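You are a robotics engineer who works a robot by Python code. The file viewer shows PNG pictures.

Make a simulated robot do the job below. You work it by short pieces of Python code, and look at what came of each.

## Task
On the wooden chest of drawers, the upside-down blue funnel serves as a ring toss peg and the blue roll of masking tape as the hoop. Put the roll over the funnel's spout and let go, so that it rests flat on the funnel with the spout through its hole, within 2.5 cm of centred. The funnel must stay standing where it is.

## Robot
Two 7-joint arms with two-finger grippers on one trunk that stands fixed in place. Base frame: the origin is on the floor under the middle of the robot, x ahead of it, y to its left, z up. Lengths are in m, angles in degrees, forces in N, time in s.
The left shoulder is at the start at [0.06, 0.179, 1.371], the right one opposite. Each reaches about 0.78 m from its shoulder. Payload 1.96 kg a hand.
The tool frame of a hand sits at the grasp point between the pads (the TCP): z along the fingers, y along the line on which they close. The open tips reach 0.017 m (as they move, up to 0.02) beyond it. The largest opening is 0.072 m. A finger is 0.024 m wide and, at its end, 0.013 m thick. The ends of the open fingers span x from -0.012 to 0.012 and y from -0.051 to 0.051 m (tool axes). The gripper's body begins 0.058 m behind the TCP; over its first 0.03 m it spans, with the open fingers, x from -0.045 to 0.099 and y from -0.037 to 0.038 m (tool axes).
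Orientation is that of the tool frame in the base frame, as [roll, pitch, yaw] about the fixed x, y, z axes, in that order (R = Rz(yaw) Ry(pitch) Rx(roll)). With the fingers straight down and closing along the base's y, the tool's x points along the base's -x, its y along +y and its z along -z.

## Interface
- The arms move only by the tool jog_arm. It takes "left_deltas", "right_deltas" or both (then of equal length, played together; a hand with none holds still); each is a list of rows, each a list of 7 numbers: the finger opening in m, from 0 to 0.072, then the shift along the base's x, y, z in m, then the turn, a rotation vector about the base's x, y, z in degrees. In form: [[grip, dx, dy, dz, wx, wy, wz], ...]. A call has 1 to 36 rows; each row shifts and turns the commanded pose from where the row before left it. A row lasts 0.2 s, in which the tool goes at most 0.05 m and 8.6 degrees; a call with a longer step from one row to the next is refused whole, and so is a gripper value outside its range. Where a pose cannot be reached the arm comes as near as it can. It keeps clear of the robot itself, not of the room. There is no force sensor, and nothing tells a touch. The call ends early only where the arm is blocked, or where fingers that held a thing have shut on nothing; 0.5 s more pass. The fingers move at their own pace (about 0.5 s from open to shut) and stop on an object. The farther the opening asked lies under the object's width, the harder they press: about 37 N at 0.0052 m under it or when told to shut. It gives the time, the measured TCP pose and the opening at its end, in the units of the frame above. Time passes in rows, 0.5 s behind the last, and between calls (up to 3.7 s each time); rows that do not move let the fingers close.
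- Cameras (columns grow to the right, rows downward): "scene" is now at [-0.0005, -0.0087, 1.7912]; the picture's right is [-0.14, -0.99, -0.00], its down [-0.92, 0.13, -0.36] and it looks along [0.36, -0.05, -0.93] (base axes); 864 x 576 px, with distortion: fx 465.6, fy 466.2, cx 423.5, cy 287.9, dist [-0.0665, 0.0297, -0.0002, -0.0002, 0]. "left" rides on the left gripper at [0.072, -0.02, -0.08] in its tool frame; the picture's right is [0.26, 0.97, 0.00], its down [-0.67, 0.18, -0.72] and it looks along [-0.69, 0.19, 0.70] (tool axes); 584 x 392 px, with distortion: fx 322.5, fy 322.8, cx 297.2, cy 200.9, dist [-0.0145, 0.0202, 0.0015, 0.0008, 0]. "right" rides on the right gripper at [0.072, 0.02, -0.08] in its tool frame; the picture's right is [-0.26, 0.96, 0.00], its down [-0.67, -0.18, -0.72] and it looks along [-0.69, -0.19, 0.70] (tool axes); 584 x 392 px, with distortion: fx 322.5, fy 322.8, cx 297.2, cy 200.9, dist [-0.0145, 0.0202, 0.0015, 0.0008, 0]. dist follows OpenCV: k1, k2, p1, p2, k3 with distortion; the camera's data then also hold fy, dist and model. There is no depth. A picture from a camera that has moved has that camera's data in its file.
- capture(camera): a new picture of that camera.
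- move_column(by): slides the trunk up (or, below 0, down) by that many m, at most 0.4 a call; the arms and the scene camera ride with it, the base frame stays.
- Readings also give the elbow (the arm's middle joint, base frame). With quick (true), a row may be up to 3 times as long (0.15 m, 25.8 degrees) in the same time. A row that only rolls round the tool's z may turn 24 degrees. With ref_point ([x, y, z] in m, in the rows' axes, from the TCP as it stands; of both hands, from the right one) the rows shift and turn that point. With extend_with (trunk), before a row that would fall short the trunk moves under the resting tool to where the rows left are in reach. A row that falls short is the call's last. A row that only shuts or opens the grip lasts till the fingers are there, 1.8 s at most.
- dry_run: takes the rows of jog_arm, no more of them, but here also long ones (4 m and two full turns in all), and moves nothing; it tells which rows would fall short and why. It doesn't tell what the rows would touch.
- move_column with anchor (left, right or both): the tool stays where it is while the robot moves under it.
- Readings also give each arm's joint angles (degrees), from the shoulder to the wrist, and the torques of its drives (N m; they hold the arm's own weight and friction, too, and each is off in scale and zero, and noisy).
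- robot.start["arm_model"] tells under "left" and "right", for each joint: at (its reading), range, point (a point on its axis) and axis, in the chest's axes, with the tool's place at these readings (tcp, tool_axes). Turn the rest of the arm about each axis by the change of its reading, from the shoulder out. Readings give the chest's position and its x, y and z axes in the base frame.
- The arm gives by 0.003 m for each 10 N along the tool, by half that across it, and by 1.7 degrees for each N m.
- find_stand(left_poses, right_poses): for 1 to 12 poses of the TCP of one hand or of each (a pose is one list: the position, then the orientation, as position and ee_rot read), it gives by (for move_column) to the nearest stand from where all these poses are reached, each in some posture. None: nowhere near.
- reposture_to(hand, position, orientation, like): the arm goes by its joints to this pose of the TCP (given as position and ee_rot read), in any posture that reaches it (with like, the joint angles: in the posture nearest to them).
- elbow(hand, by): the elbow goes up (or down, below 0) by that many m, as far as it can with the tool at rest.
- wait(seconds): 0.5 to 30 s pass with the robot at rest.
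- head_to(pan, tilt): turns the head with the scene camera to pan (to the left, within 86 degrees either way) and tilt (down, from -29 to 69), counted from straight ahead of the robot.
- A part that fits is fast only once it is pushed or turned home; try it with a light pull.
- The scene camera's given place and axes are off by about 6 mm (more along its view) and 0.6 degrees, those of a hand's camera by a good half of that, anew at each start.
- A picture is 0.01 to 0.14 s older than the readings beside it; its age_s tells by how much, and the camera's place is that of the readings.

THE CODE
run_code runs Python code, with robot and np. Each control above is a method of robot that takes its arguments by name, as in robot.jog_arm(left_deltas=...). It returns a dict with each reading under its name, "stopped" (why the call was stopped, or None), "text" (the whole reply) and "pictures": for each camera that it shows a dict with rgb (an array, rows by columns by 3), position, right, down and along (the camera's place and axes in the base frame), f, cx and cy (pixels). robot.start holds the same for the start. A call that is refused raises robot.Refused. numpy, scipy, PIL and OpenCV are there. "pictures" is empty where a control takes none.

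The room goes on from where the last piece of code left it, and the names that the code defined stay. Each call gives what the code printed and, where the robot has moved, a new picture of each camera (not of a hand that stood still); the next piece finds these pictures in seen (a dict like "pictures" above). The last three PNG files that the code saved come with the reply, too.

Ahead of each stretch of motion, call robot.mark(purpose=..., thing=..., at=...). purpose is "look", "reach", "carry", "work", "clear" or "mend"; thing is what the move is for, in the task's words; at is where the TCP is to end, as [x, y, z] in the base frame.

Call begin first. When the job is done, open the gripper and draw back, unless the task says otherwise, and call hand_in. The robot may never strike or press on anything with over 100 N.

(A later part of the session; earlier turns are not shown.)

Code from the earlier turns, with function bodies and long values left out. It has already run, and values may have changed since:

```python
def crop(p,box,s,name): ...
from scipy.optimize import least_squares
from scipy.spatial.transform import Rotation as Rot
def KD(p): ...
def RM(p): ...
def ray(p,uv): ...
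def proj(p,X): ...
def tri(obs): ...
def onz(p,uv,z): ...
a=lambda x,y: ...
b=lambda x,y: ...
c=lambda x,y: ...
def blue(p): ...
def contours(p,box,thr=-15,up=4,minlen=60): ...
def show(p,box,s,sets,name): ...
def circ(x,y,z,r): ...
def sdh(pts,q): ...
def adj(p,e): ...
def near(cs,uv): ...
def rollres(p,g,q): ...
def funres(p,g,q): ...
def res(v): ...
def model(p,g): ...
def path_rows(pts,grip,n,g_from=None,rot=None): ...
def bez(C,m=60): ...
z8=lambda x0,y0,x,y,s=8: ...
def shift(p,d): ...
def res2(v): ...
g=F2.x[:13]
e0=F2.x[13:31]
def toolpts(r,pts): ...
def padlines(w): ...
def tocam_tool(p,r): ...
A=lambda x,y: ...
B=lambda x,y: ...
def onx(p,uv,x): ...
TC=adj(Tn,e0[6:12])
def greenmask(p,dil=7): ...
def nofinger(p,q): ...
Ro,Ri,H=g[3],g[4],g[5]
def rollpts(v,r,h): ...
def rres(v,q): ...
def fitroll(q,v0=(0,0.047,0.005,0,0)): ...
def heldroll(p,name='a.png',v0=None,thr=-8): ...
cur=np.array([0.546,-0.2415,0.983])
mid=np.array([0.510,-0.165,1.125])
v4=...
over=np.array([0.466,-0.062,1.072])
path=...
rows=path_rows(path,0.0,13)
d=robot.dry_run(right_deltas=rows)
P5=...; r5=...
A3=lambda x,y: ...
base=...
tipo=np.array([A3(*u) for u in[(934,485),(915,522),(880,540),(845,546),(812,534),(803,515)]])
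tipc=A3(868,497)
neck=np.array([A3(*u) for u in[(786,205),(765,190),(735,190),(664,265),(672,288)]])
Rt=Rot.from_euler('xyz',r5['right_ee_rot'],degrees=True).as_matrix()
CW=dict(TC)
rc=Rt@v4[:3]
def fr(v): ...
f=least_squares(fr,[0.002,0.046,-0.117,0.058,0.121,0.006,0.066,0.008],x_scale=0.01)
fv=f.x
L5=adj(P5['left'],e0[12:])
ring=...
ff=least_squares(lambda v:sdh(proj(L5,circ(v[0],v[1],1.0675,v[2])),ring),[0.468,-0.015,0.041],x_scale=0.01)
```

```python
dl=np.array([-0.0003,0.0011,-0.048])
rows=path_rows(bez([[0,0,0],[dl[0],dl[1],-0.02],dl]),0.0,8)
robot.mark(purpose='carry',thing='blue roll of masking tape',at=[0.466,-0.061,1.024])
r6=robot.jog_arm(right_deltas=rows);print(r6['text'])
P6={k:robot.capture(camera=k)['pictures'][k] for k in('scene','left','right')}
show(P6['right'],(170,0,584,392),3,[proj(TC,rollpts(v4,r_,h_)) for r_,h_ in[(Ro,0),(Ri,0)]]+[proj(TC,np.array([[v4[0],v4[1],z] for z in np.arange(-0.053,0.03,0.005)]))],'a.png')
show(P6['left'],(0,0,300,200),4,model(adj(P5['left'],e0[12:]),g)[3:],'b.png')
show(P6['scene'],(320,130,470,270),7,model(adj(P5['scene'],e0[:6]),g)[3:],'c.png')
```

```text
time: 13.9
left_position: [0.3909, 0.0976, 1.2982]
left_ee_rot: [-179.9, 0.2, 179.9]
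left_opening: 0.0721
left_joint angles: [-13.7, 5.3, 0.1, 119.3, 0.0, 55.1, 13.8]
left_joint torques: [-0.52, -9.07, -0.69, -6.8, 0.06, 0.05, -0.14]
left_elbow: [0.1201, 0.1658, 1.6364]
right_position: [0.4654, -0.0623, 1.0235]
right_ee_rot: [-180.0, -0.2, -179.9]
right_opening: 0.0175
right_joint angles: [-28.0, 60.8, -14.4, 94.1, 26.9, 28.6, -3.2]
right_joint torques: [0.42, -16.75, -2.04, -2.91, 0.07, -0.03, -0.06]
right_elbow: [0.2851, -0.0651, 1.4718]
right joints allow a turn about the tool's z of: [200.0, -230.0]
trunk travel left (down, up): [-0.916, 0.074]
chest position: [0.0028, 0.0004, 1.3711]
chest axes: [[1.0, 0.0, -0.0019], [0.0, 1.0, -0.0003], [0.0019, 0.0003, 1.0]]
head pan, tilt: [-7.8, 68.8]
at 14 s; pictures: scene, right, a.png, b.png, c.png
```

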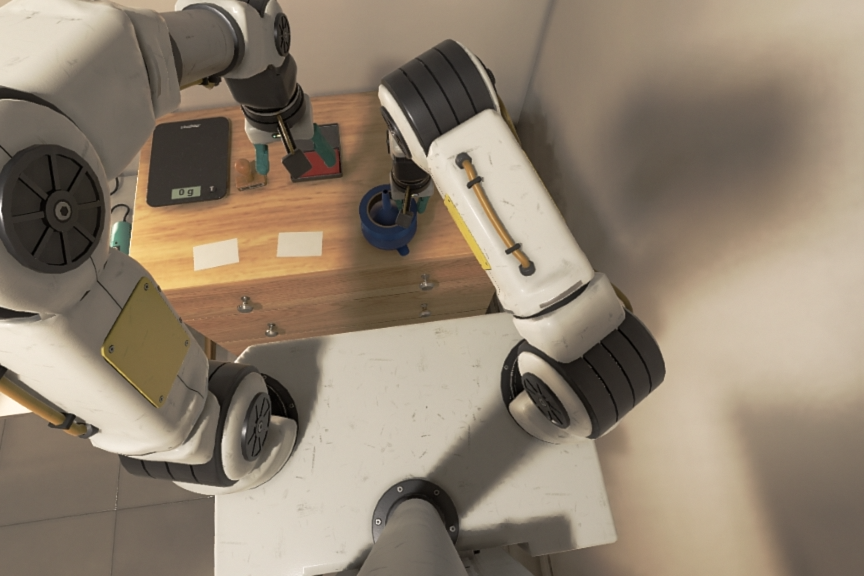

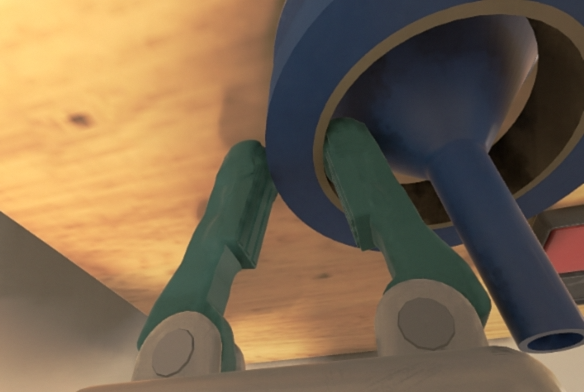

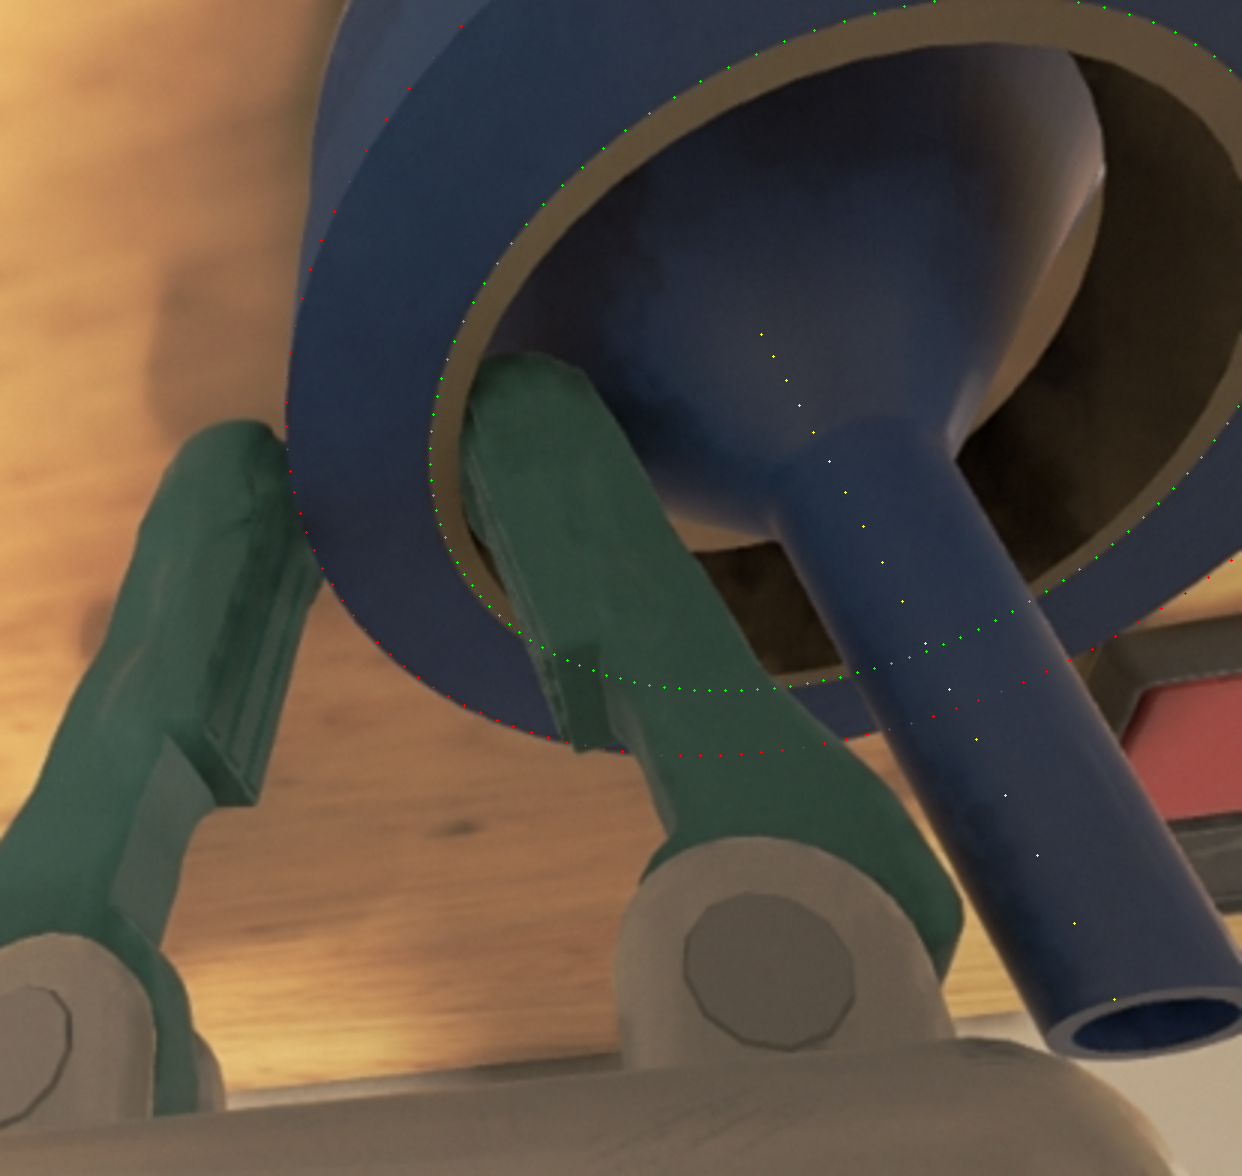

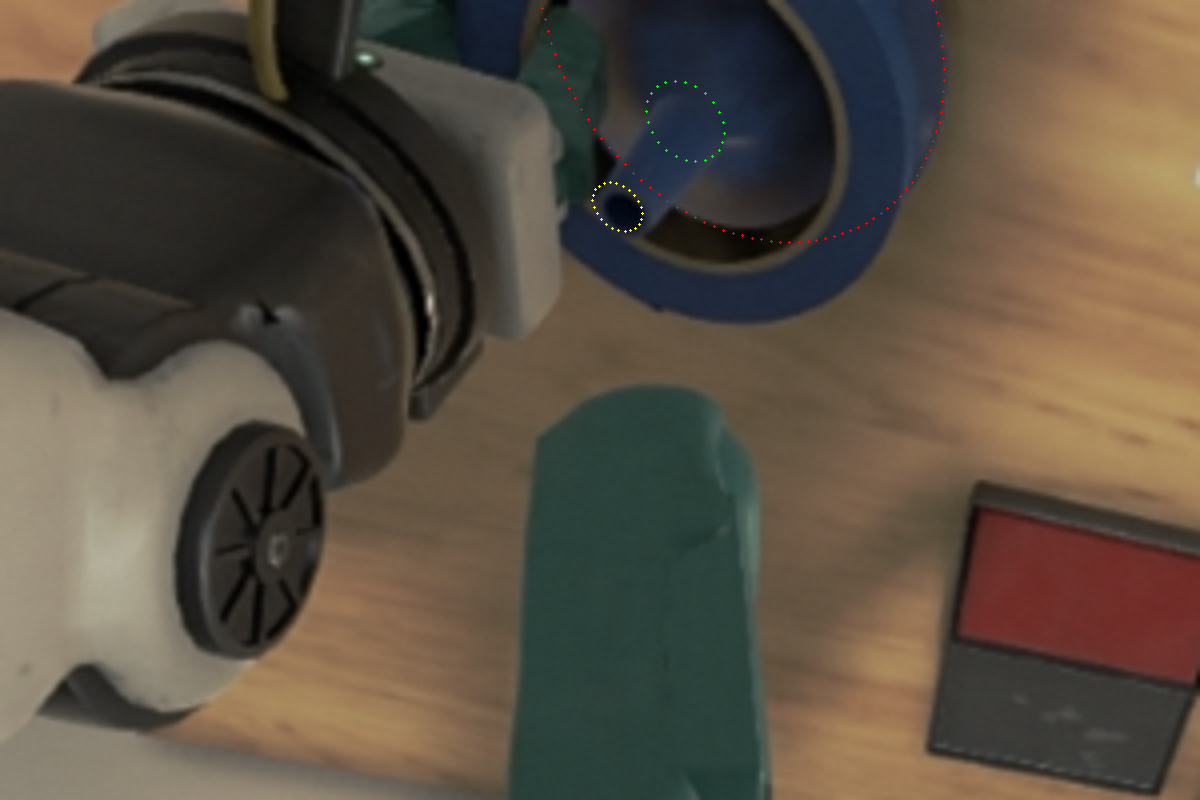

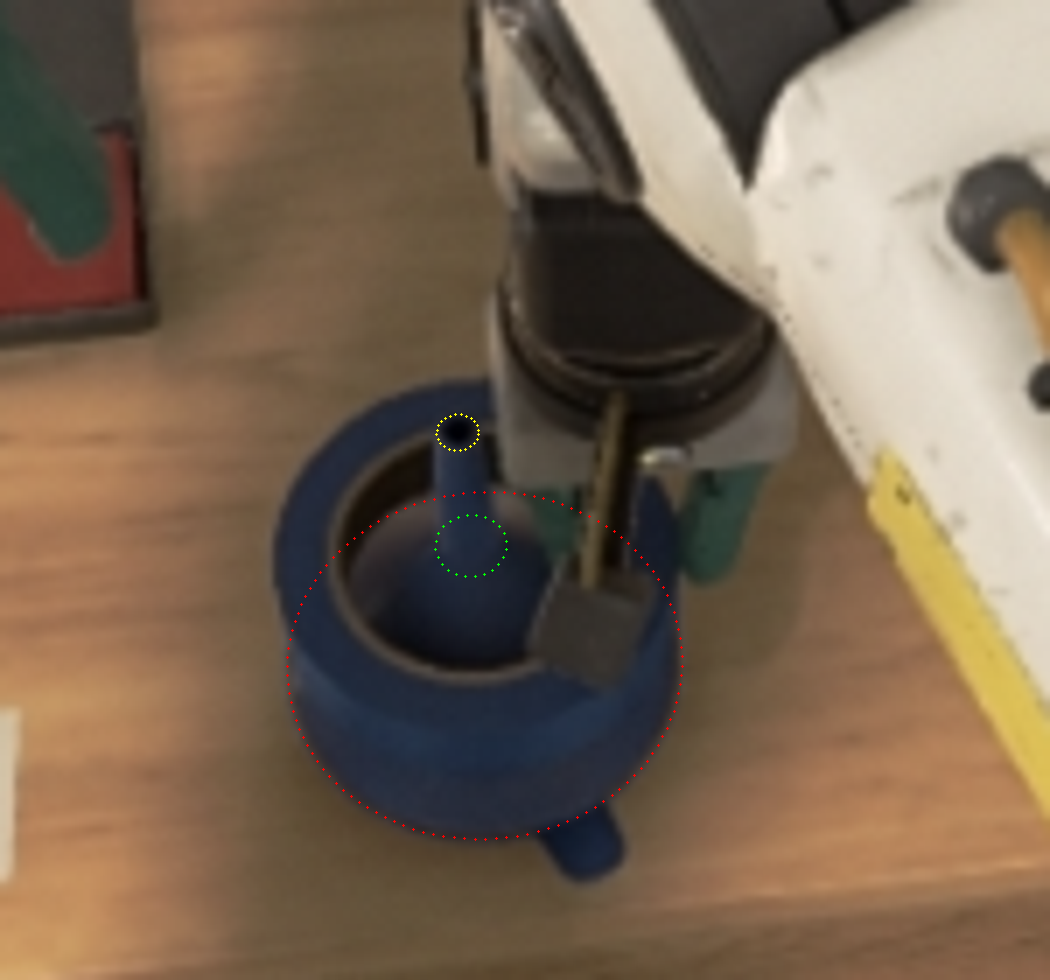

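```python
robot.mark(purpose='clear',thing='blue roll of masking tape',at=[0.466,-0.062,1.024])
r7=robot.jog_arm(right_deltas=[[0.027,0,0,0,0,0,0]]);print(r7['text'])
P7={k:robot.capture(camera=k)['pictures'][k] for k in('scene','left','right')}
show(P7['right'],(170,0,584,392),3,[],'a.png')
show(P7['left'],(0,0,300,200),4,model(adj(P5['left'],e0[12:]),g)[3:],'b.png')
show(P7['scene'],(320,130,470,270),7,model(adj(P5['scene'],e0[:6]),g)[3:],'c.png')
```

```text
time: 14.7
left_position: [0.3908, 0.0976, 1.2982]
left_ee_rot: [-179.9, 0.2, 179.9]
left_opening: 0.0721
left_joint angles: [-13.7, 5.3, 0.1, 119.3, 0.0, 55.1, 13.8]
left_joint torques: [-0.45, -8.7, -0.72, -6.86, 0.07, 0.06, -0.15]
left_elbow: [0.1201, 0.1658, 1.6364]
right_position: [0.4654, -0.062, 1.0238]
right_ee_rot: [-180.0, -0.2, -179.9]
right_opening: 0.0273
right_joint angles: [-28.0, 60.9, -14.4, 93.9, 26.9, 28.8, -3.1]
right_joint torques: [0.26, -15.93, -2.2, -3.29, 0.0, -0.01, -0.06]
right_elbow: [0.2851, -0.0651, 1.4718]
right joints allow a turn about the tool's z of: [200.0, -230.0]
trunk travel left (down, up): [-0.916, 0.074]
chest position: [0.0027, 0.0003, 1.3711]
chest axes: [[1.0, 0.0, -0.0018], [0.0, 1.0, -0.0003], [0.0018, 0.0003, 1.0]]
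head pan, tilt: [-7.8, 68.8]
at 15 s; pictures: scene, right, a.png, b.png, c.png
```

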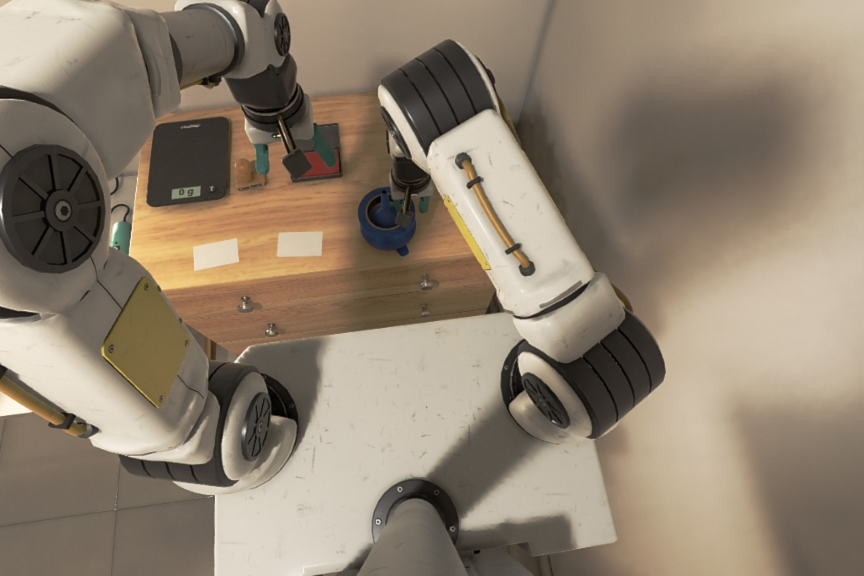

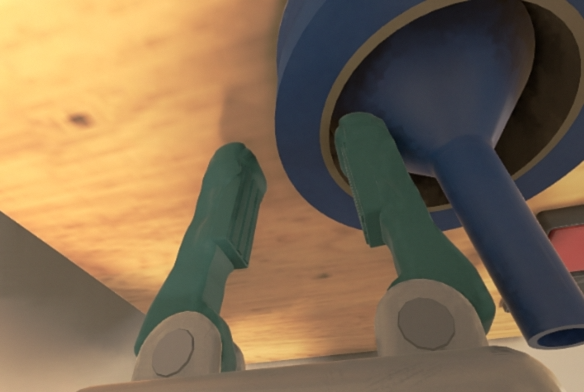

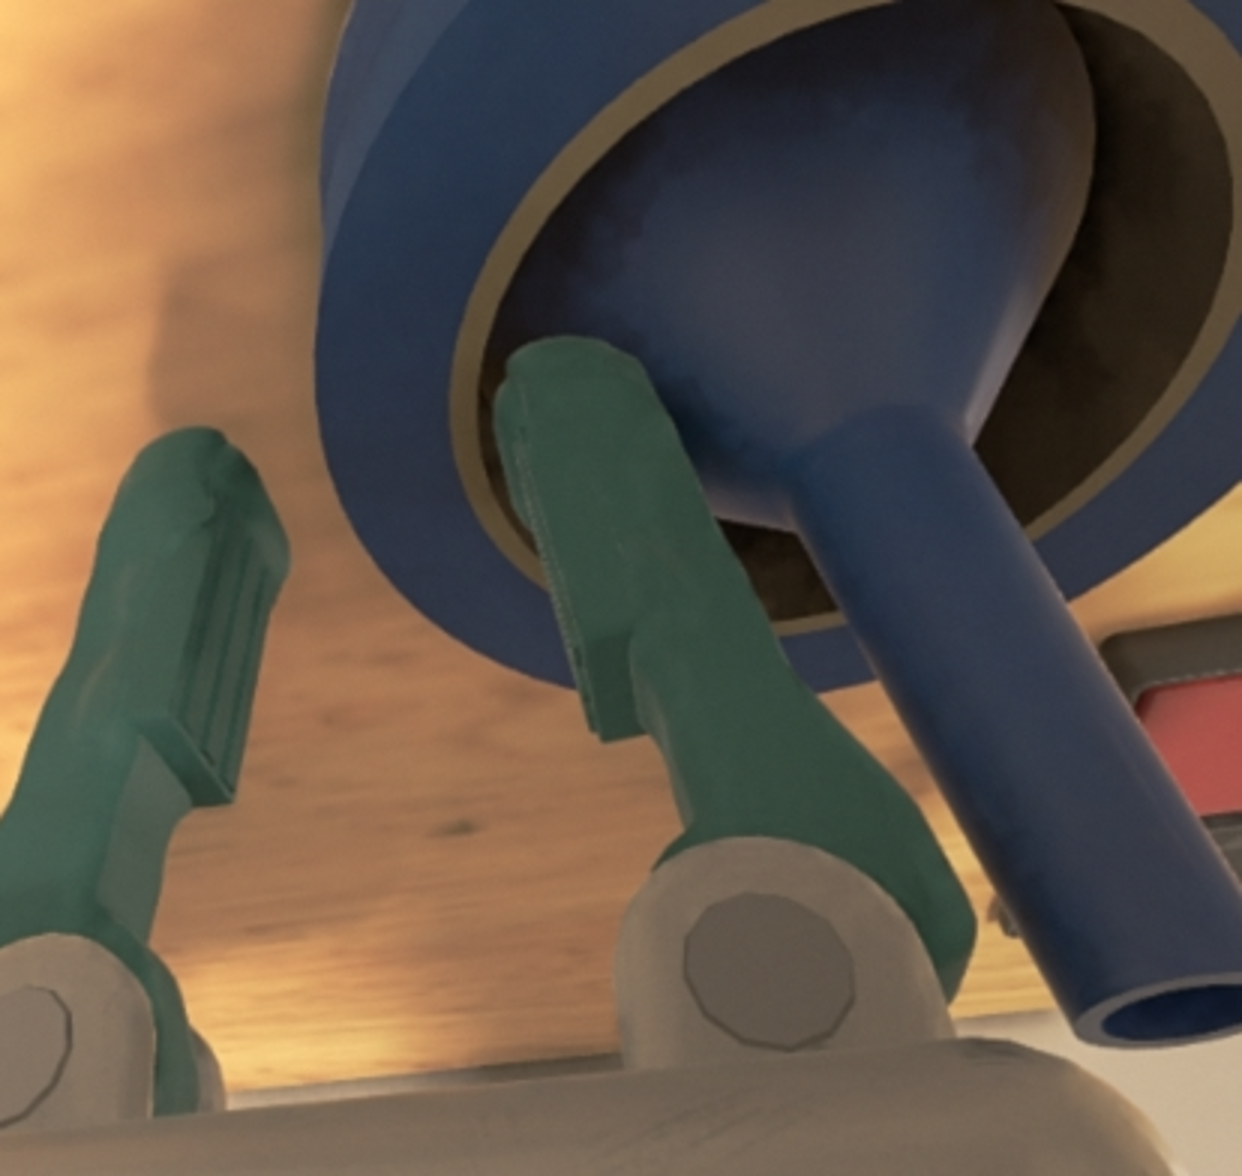

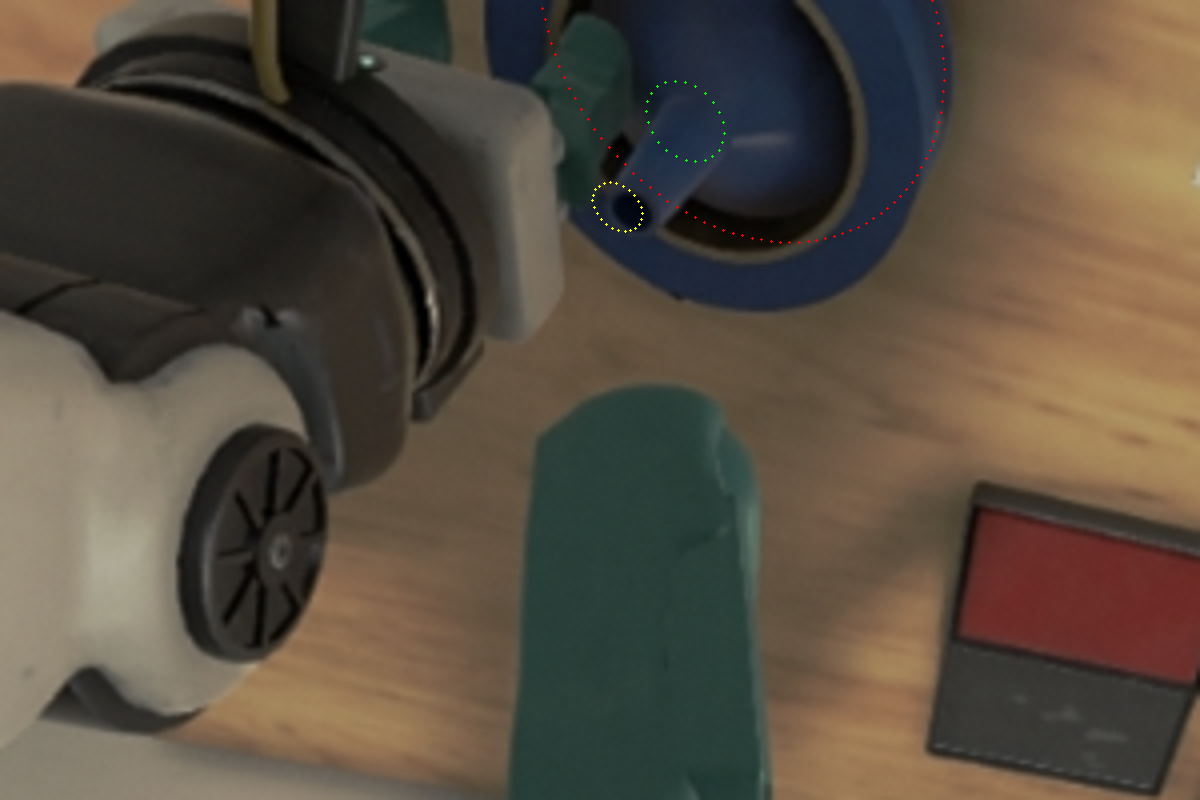

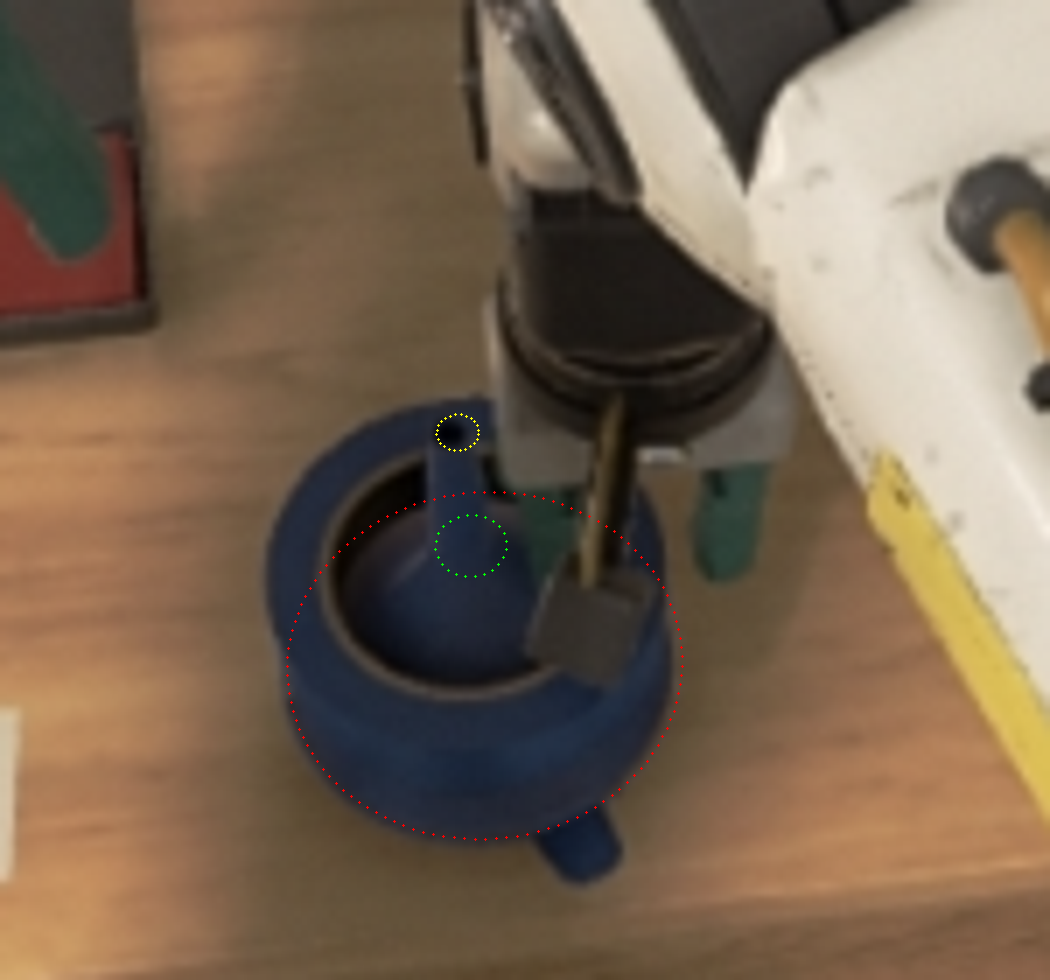

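```python
p=P7['right']
q=np.vstack([x for x in contours(p,(258,0,584,275),-2) if len(x)]); q=nofinger(p,q)
v7,m=fitroll(q[::8],[-0.002,0.05,0.016,0,0]);print(v7[:3].round(4),np.degrees(v7[3:]).round(1),m)
show(p,(170,0,584,290),3,[q[::8]]+[proj(TC,rollpts(v7,r_,h_)) for r_,h_ in[(Ro,0),(Ri,0),(0.038,H)]],'a.png')
print('tip in tool before',onz(TC,A3(1155,1024),-0.0532).round(4),'after',onz(TC,A3(1185,1012),-0.0530).round(4))
```

```text
[-0.0017  0.049   0.0133] [-0.4  0.8] 2.773297259143959
tip in tool before [-0.0069  0.0496 -0.0532] after [-0.0058  0.0511 -0.053 ]
at 15 s; pictures: a.png
```

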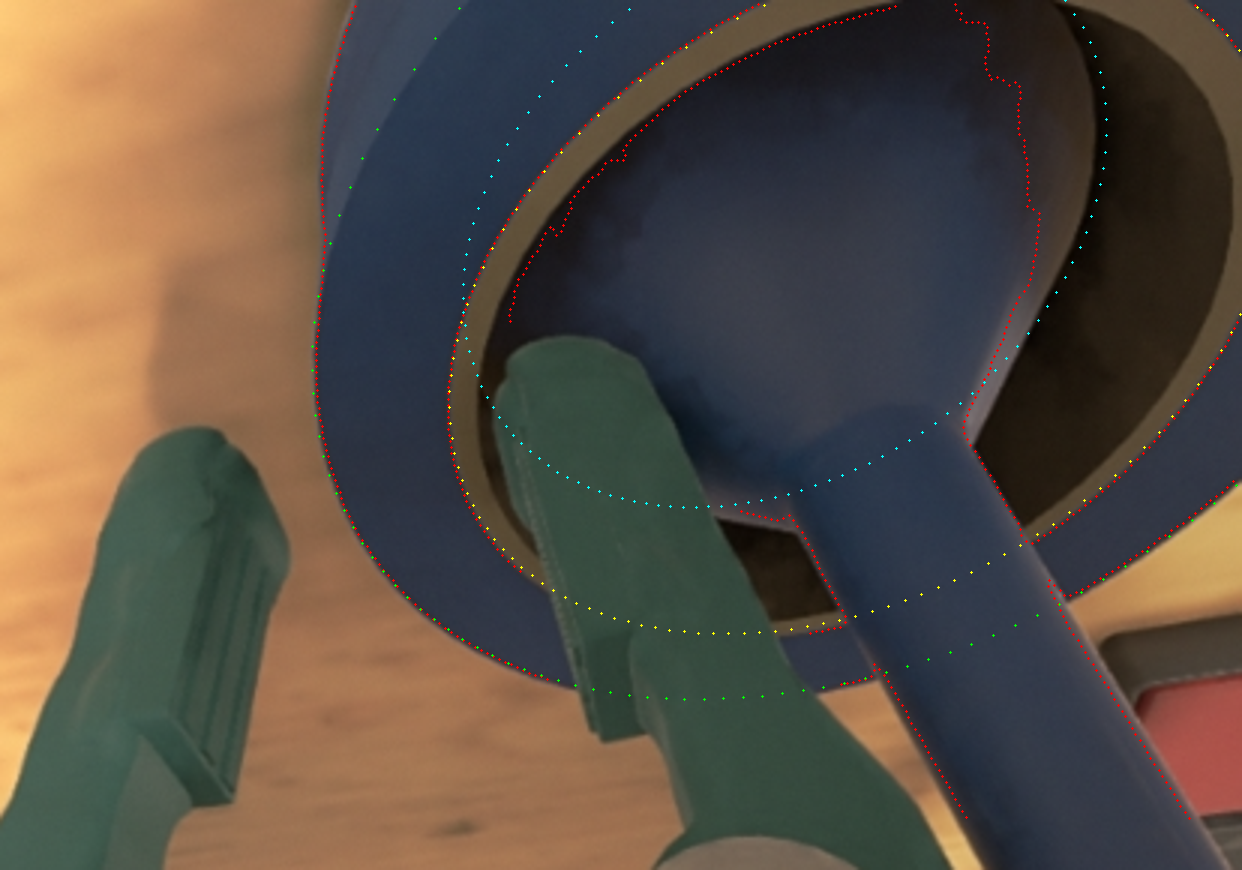

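```python
cur=np.array([0.4655,-0.062,1.024]); end=np.array([0.40,-0.16,1.19])
path=np.vstack([[cur],bez([cur+[0,-0.001,0.02],cur+[0,-0.003,0.07],[0.44,-0.10,1.15],end])])
rows=path_rows(path,0.027,12)
pos=cur.copy()
for r_ in rows:
    if pos[2]>1.10: r_[0]=0.072
    pos+=r_[1:4]
d=robot.dry_run(right_deltas=rows);print(d['text'])
if 'every row' in d['text']:
    robot.mark(purpose='clear',thing='blue roll of masking tape',at=[float(x) for x in end])
    r8=robot.jog_arm(right_deltas=rows);print(r8['text'])
    P8={k:robot.capture(camera=k)['pictures'][k] for k in('scene','left','right')}
    L8=adj(P8['left'],e0[12:]);S8=adj(P8['scene'],e0[:6])
    rcw=toolpts(r7,[v7[:3]])[0];print('roll top centre',rcw)
    ex=lambda p:[proj(p,circ(*rcw,Ro)),proj(p,circ(*rcw,Ri)),proj(p,[[rcw[0],rcw[1],1.0768]])]
    show(P8['left'],(50,0,300,140),4,ex(L8),'b.png')
    show(P8['scene'],(330,160,450,270),8,ex(S8),'c.png')
```

```text
every row is in reach
time: 17.4
left_position: [0.3902, 0.0982, 1.2984]
left_ee_rot: [180.0, 0.2, 179.9]
left_opening: 0.0721
left_joint angles: [-13.7, 5.5, 0.1, 119.1, 0.0, 55.2, 13.7]
left_joint torques: [-0.48, -9.4, -0.61, -6.58, 0.06, 0.0, -0.14]
left_elbow: [0.1198, 0.1637, 1.6364]
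right_position: [0.3997, -0.1601, 1.1913]
right_ee_rot: [179.9, 0.1, -179.9]
right_opening: 0.0717
right_joint angles: [-26.4, 22.2, -25.1, 123.5, 15.4, 37.2, -9.6]
right_joint torques: [0.48, -11.17, -1.82, -4.08, -0.11, 0.06, -0.05]
right_elbow: [0.181, -0.1359, 1.6114]
right joints allow a turn about the tool's z of: [210.0, -220.0]
trunk travel left (down, up): [-0.916, 0.074]
chest position: [0.0025, -0.0007, 1.3708]
chest axes: [[1.0, 0.0, -0.0014], [0.0, 1.0, 0.0001], [0.0014, -0.0001, 1.0]]
head pan, tilt: [-7.8, 68.8]
roll top centre [ 0.46696813 -0.01302919  1.01049442]
at 17 s; pictures: scene, right, b.png, c.png
```

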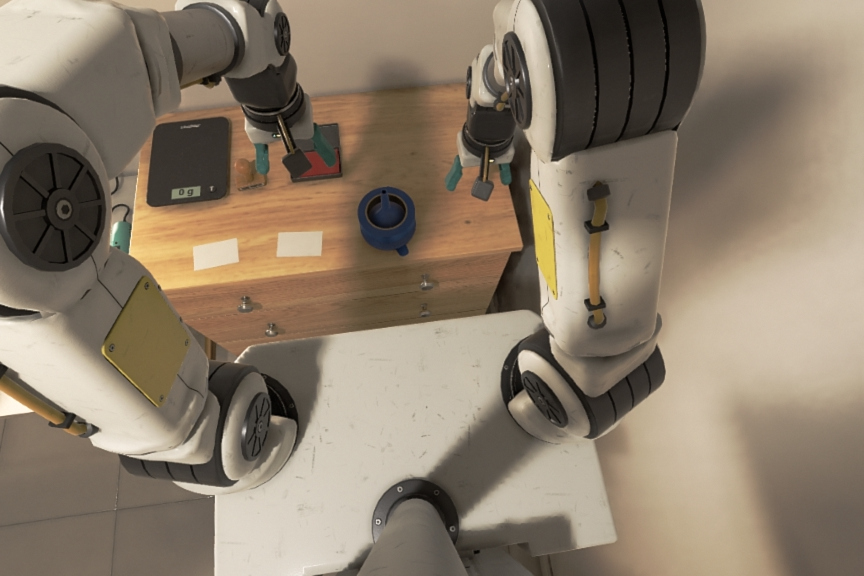

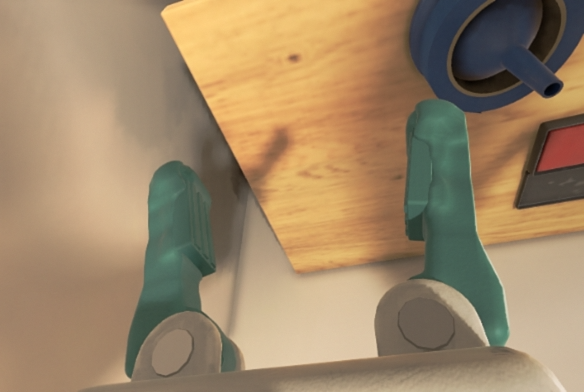

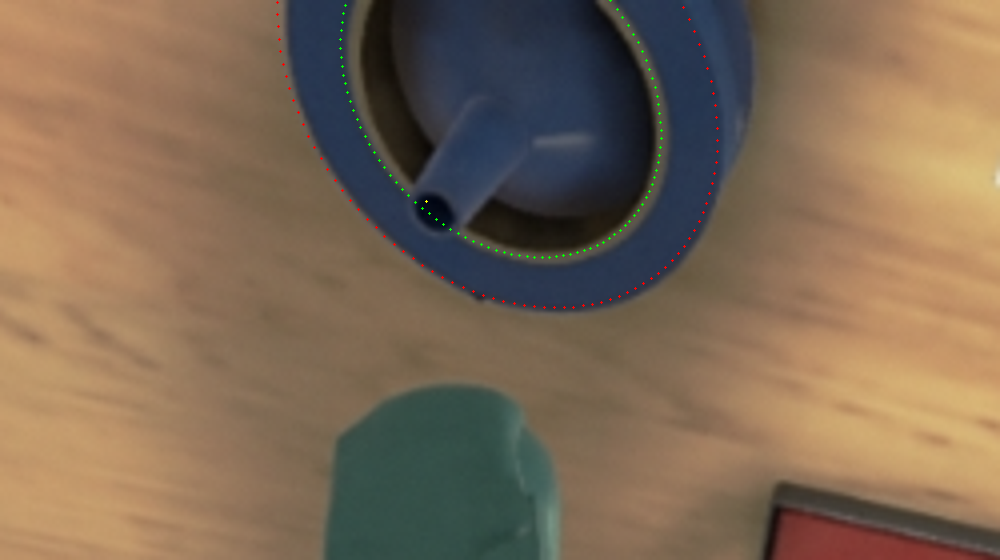

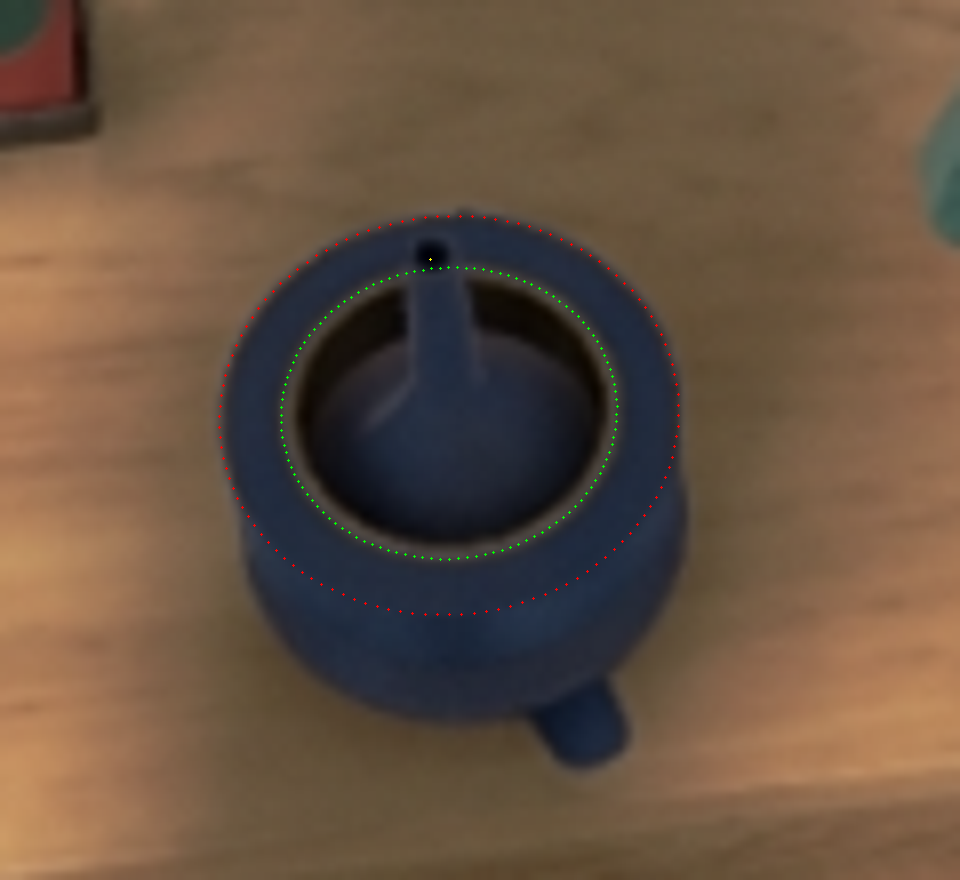

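Request:
hand_in()

```text
Handed in.
```

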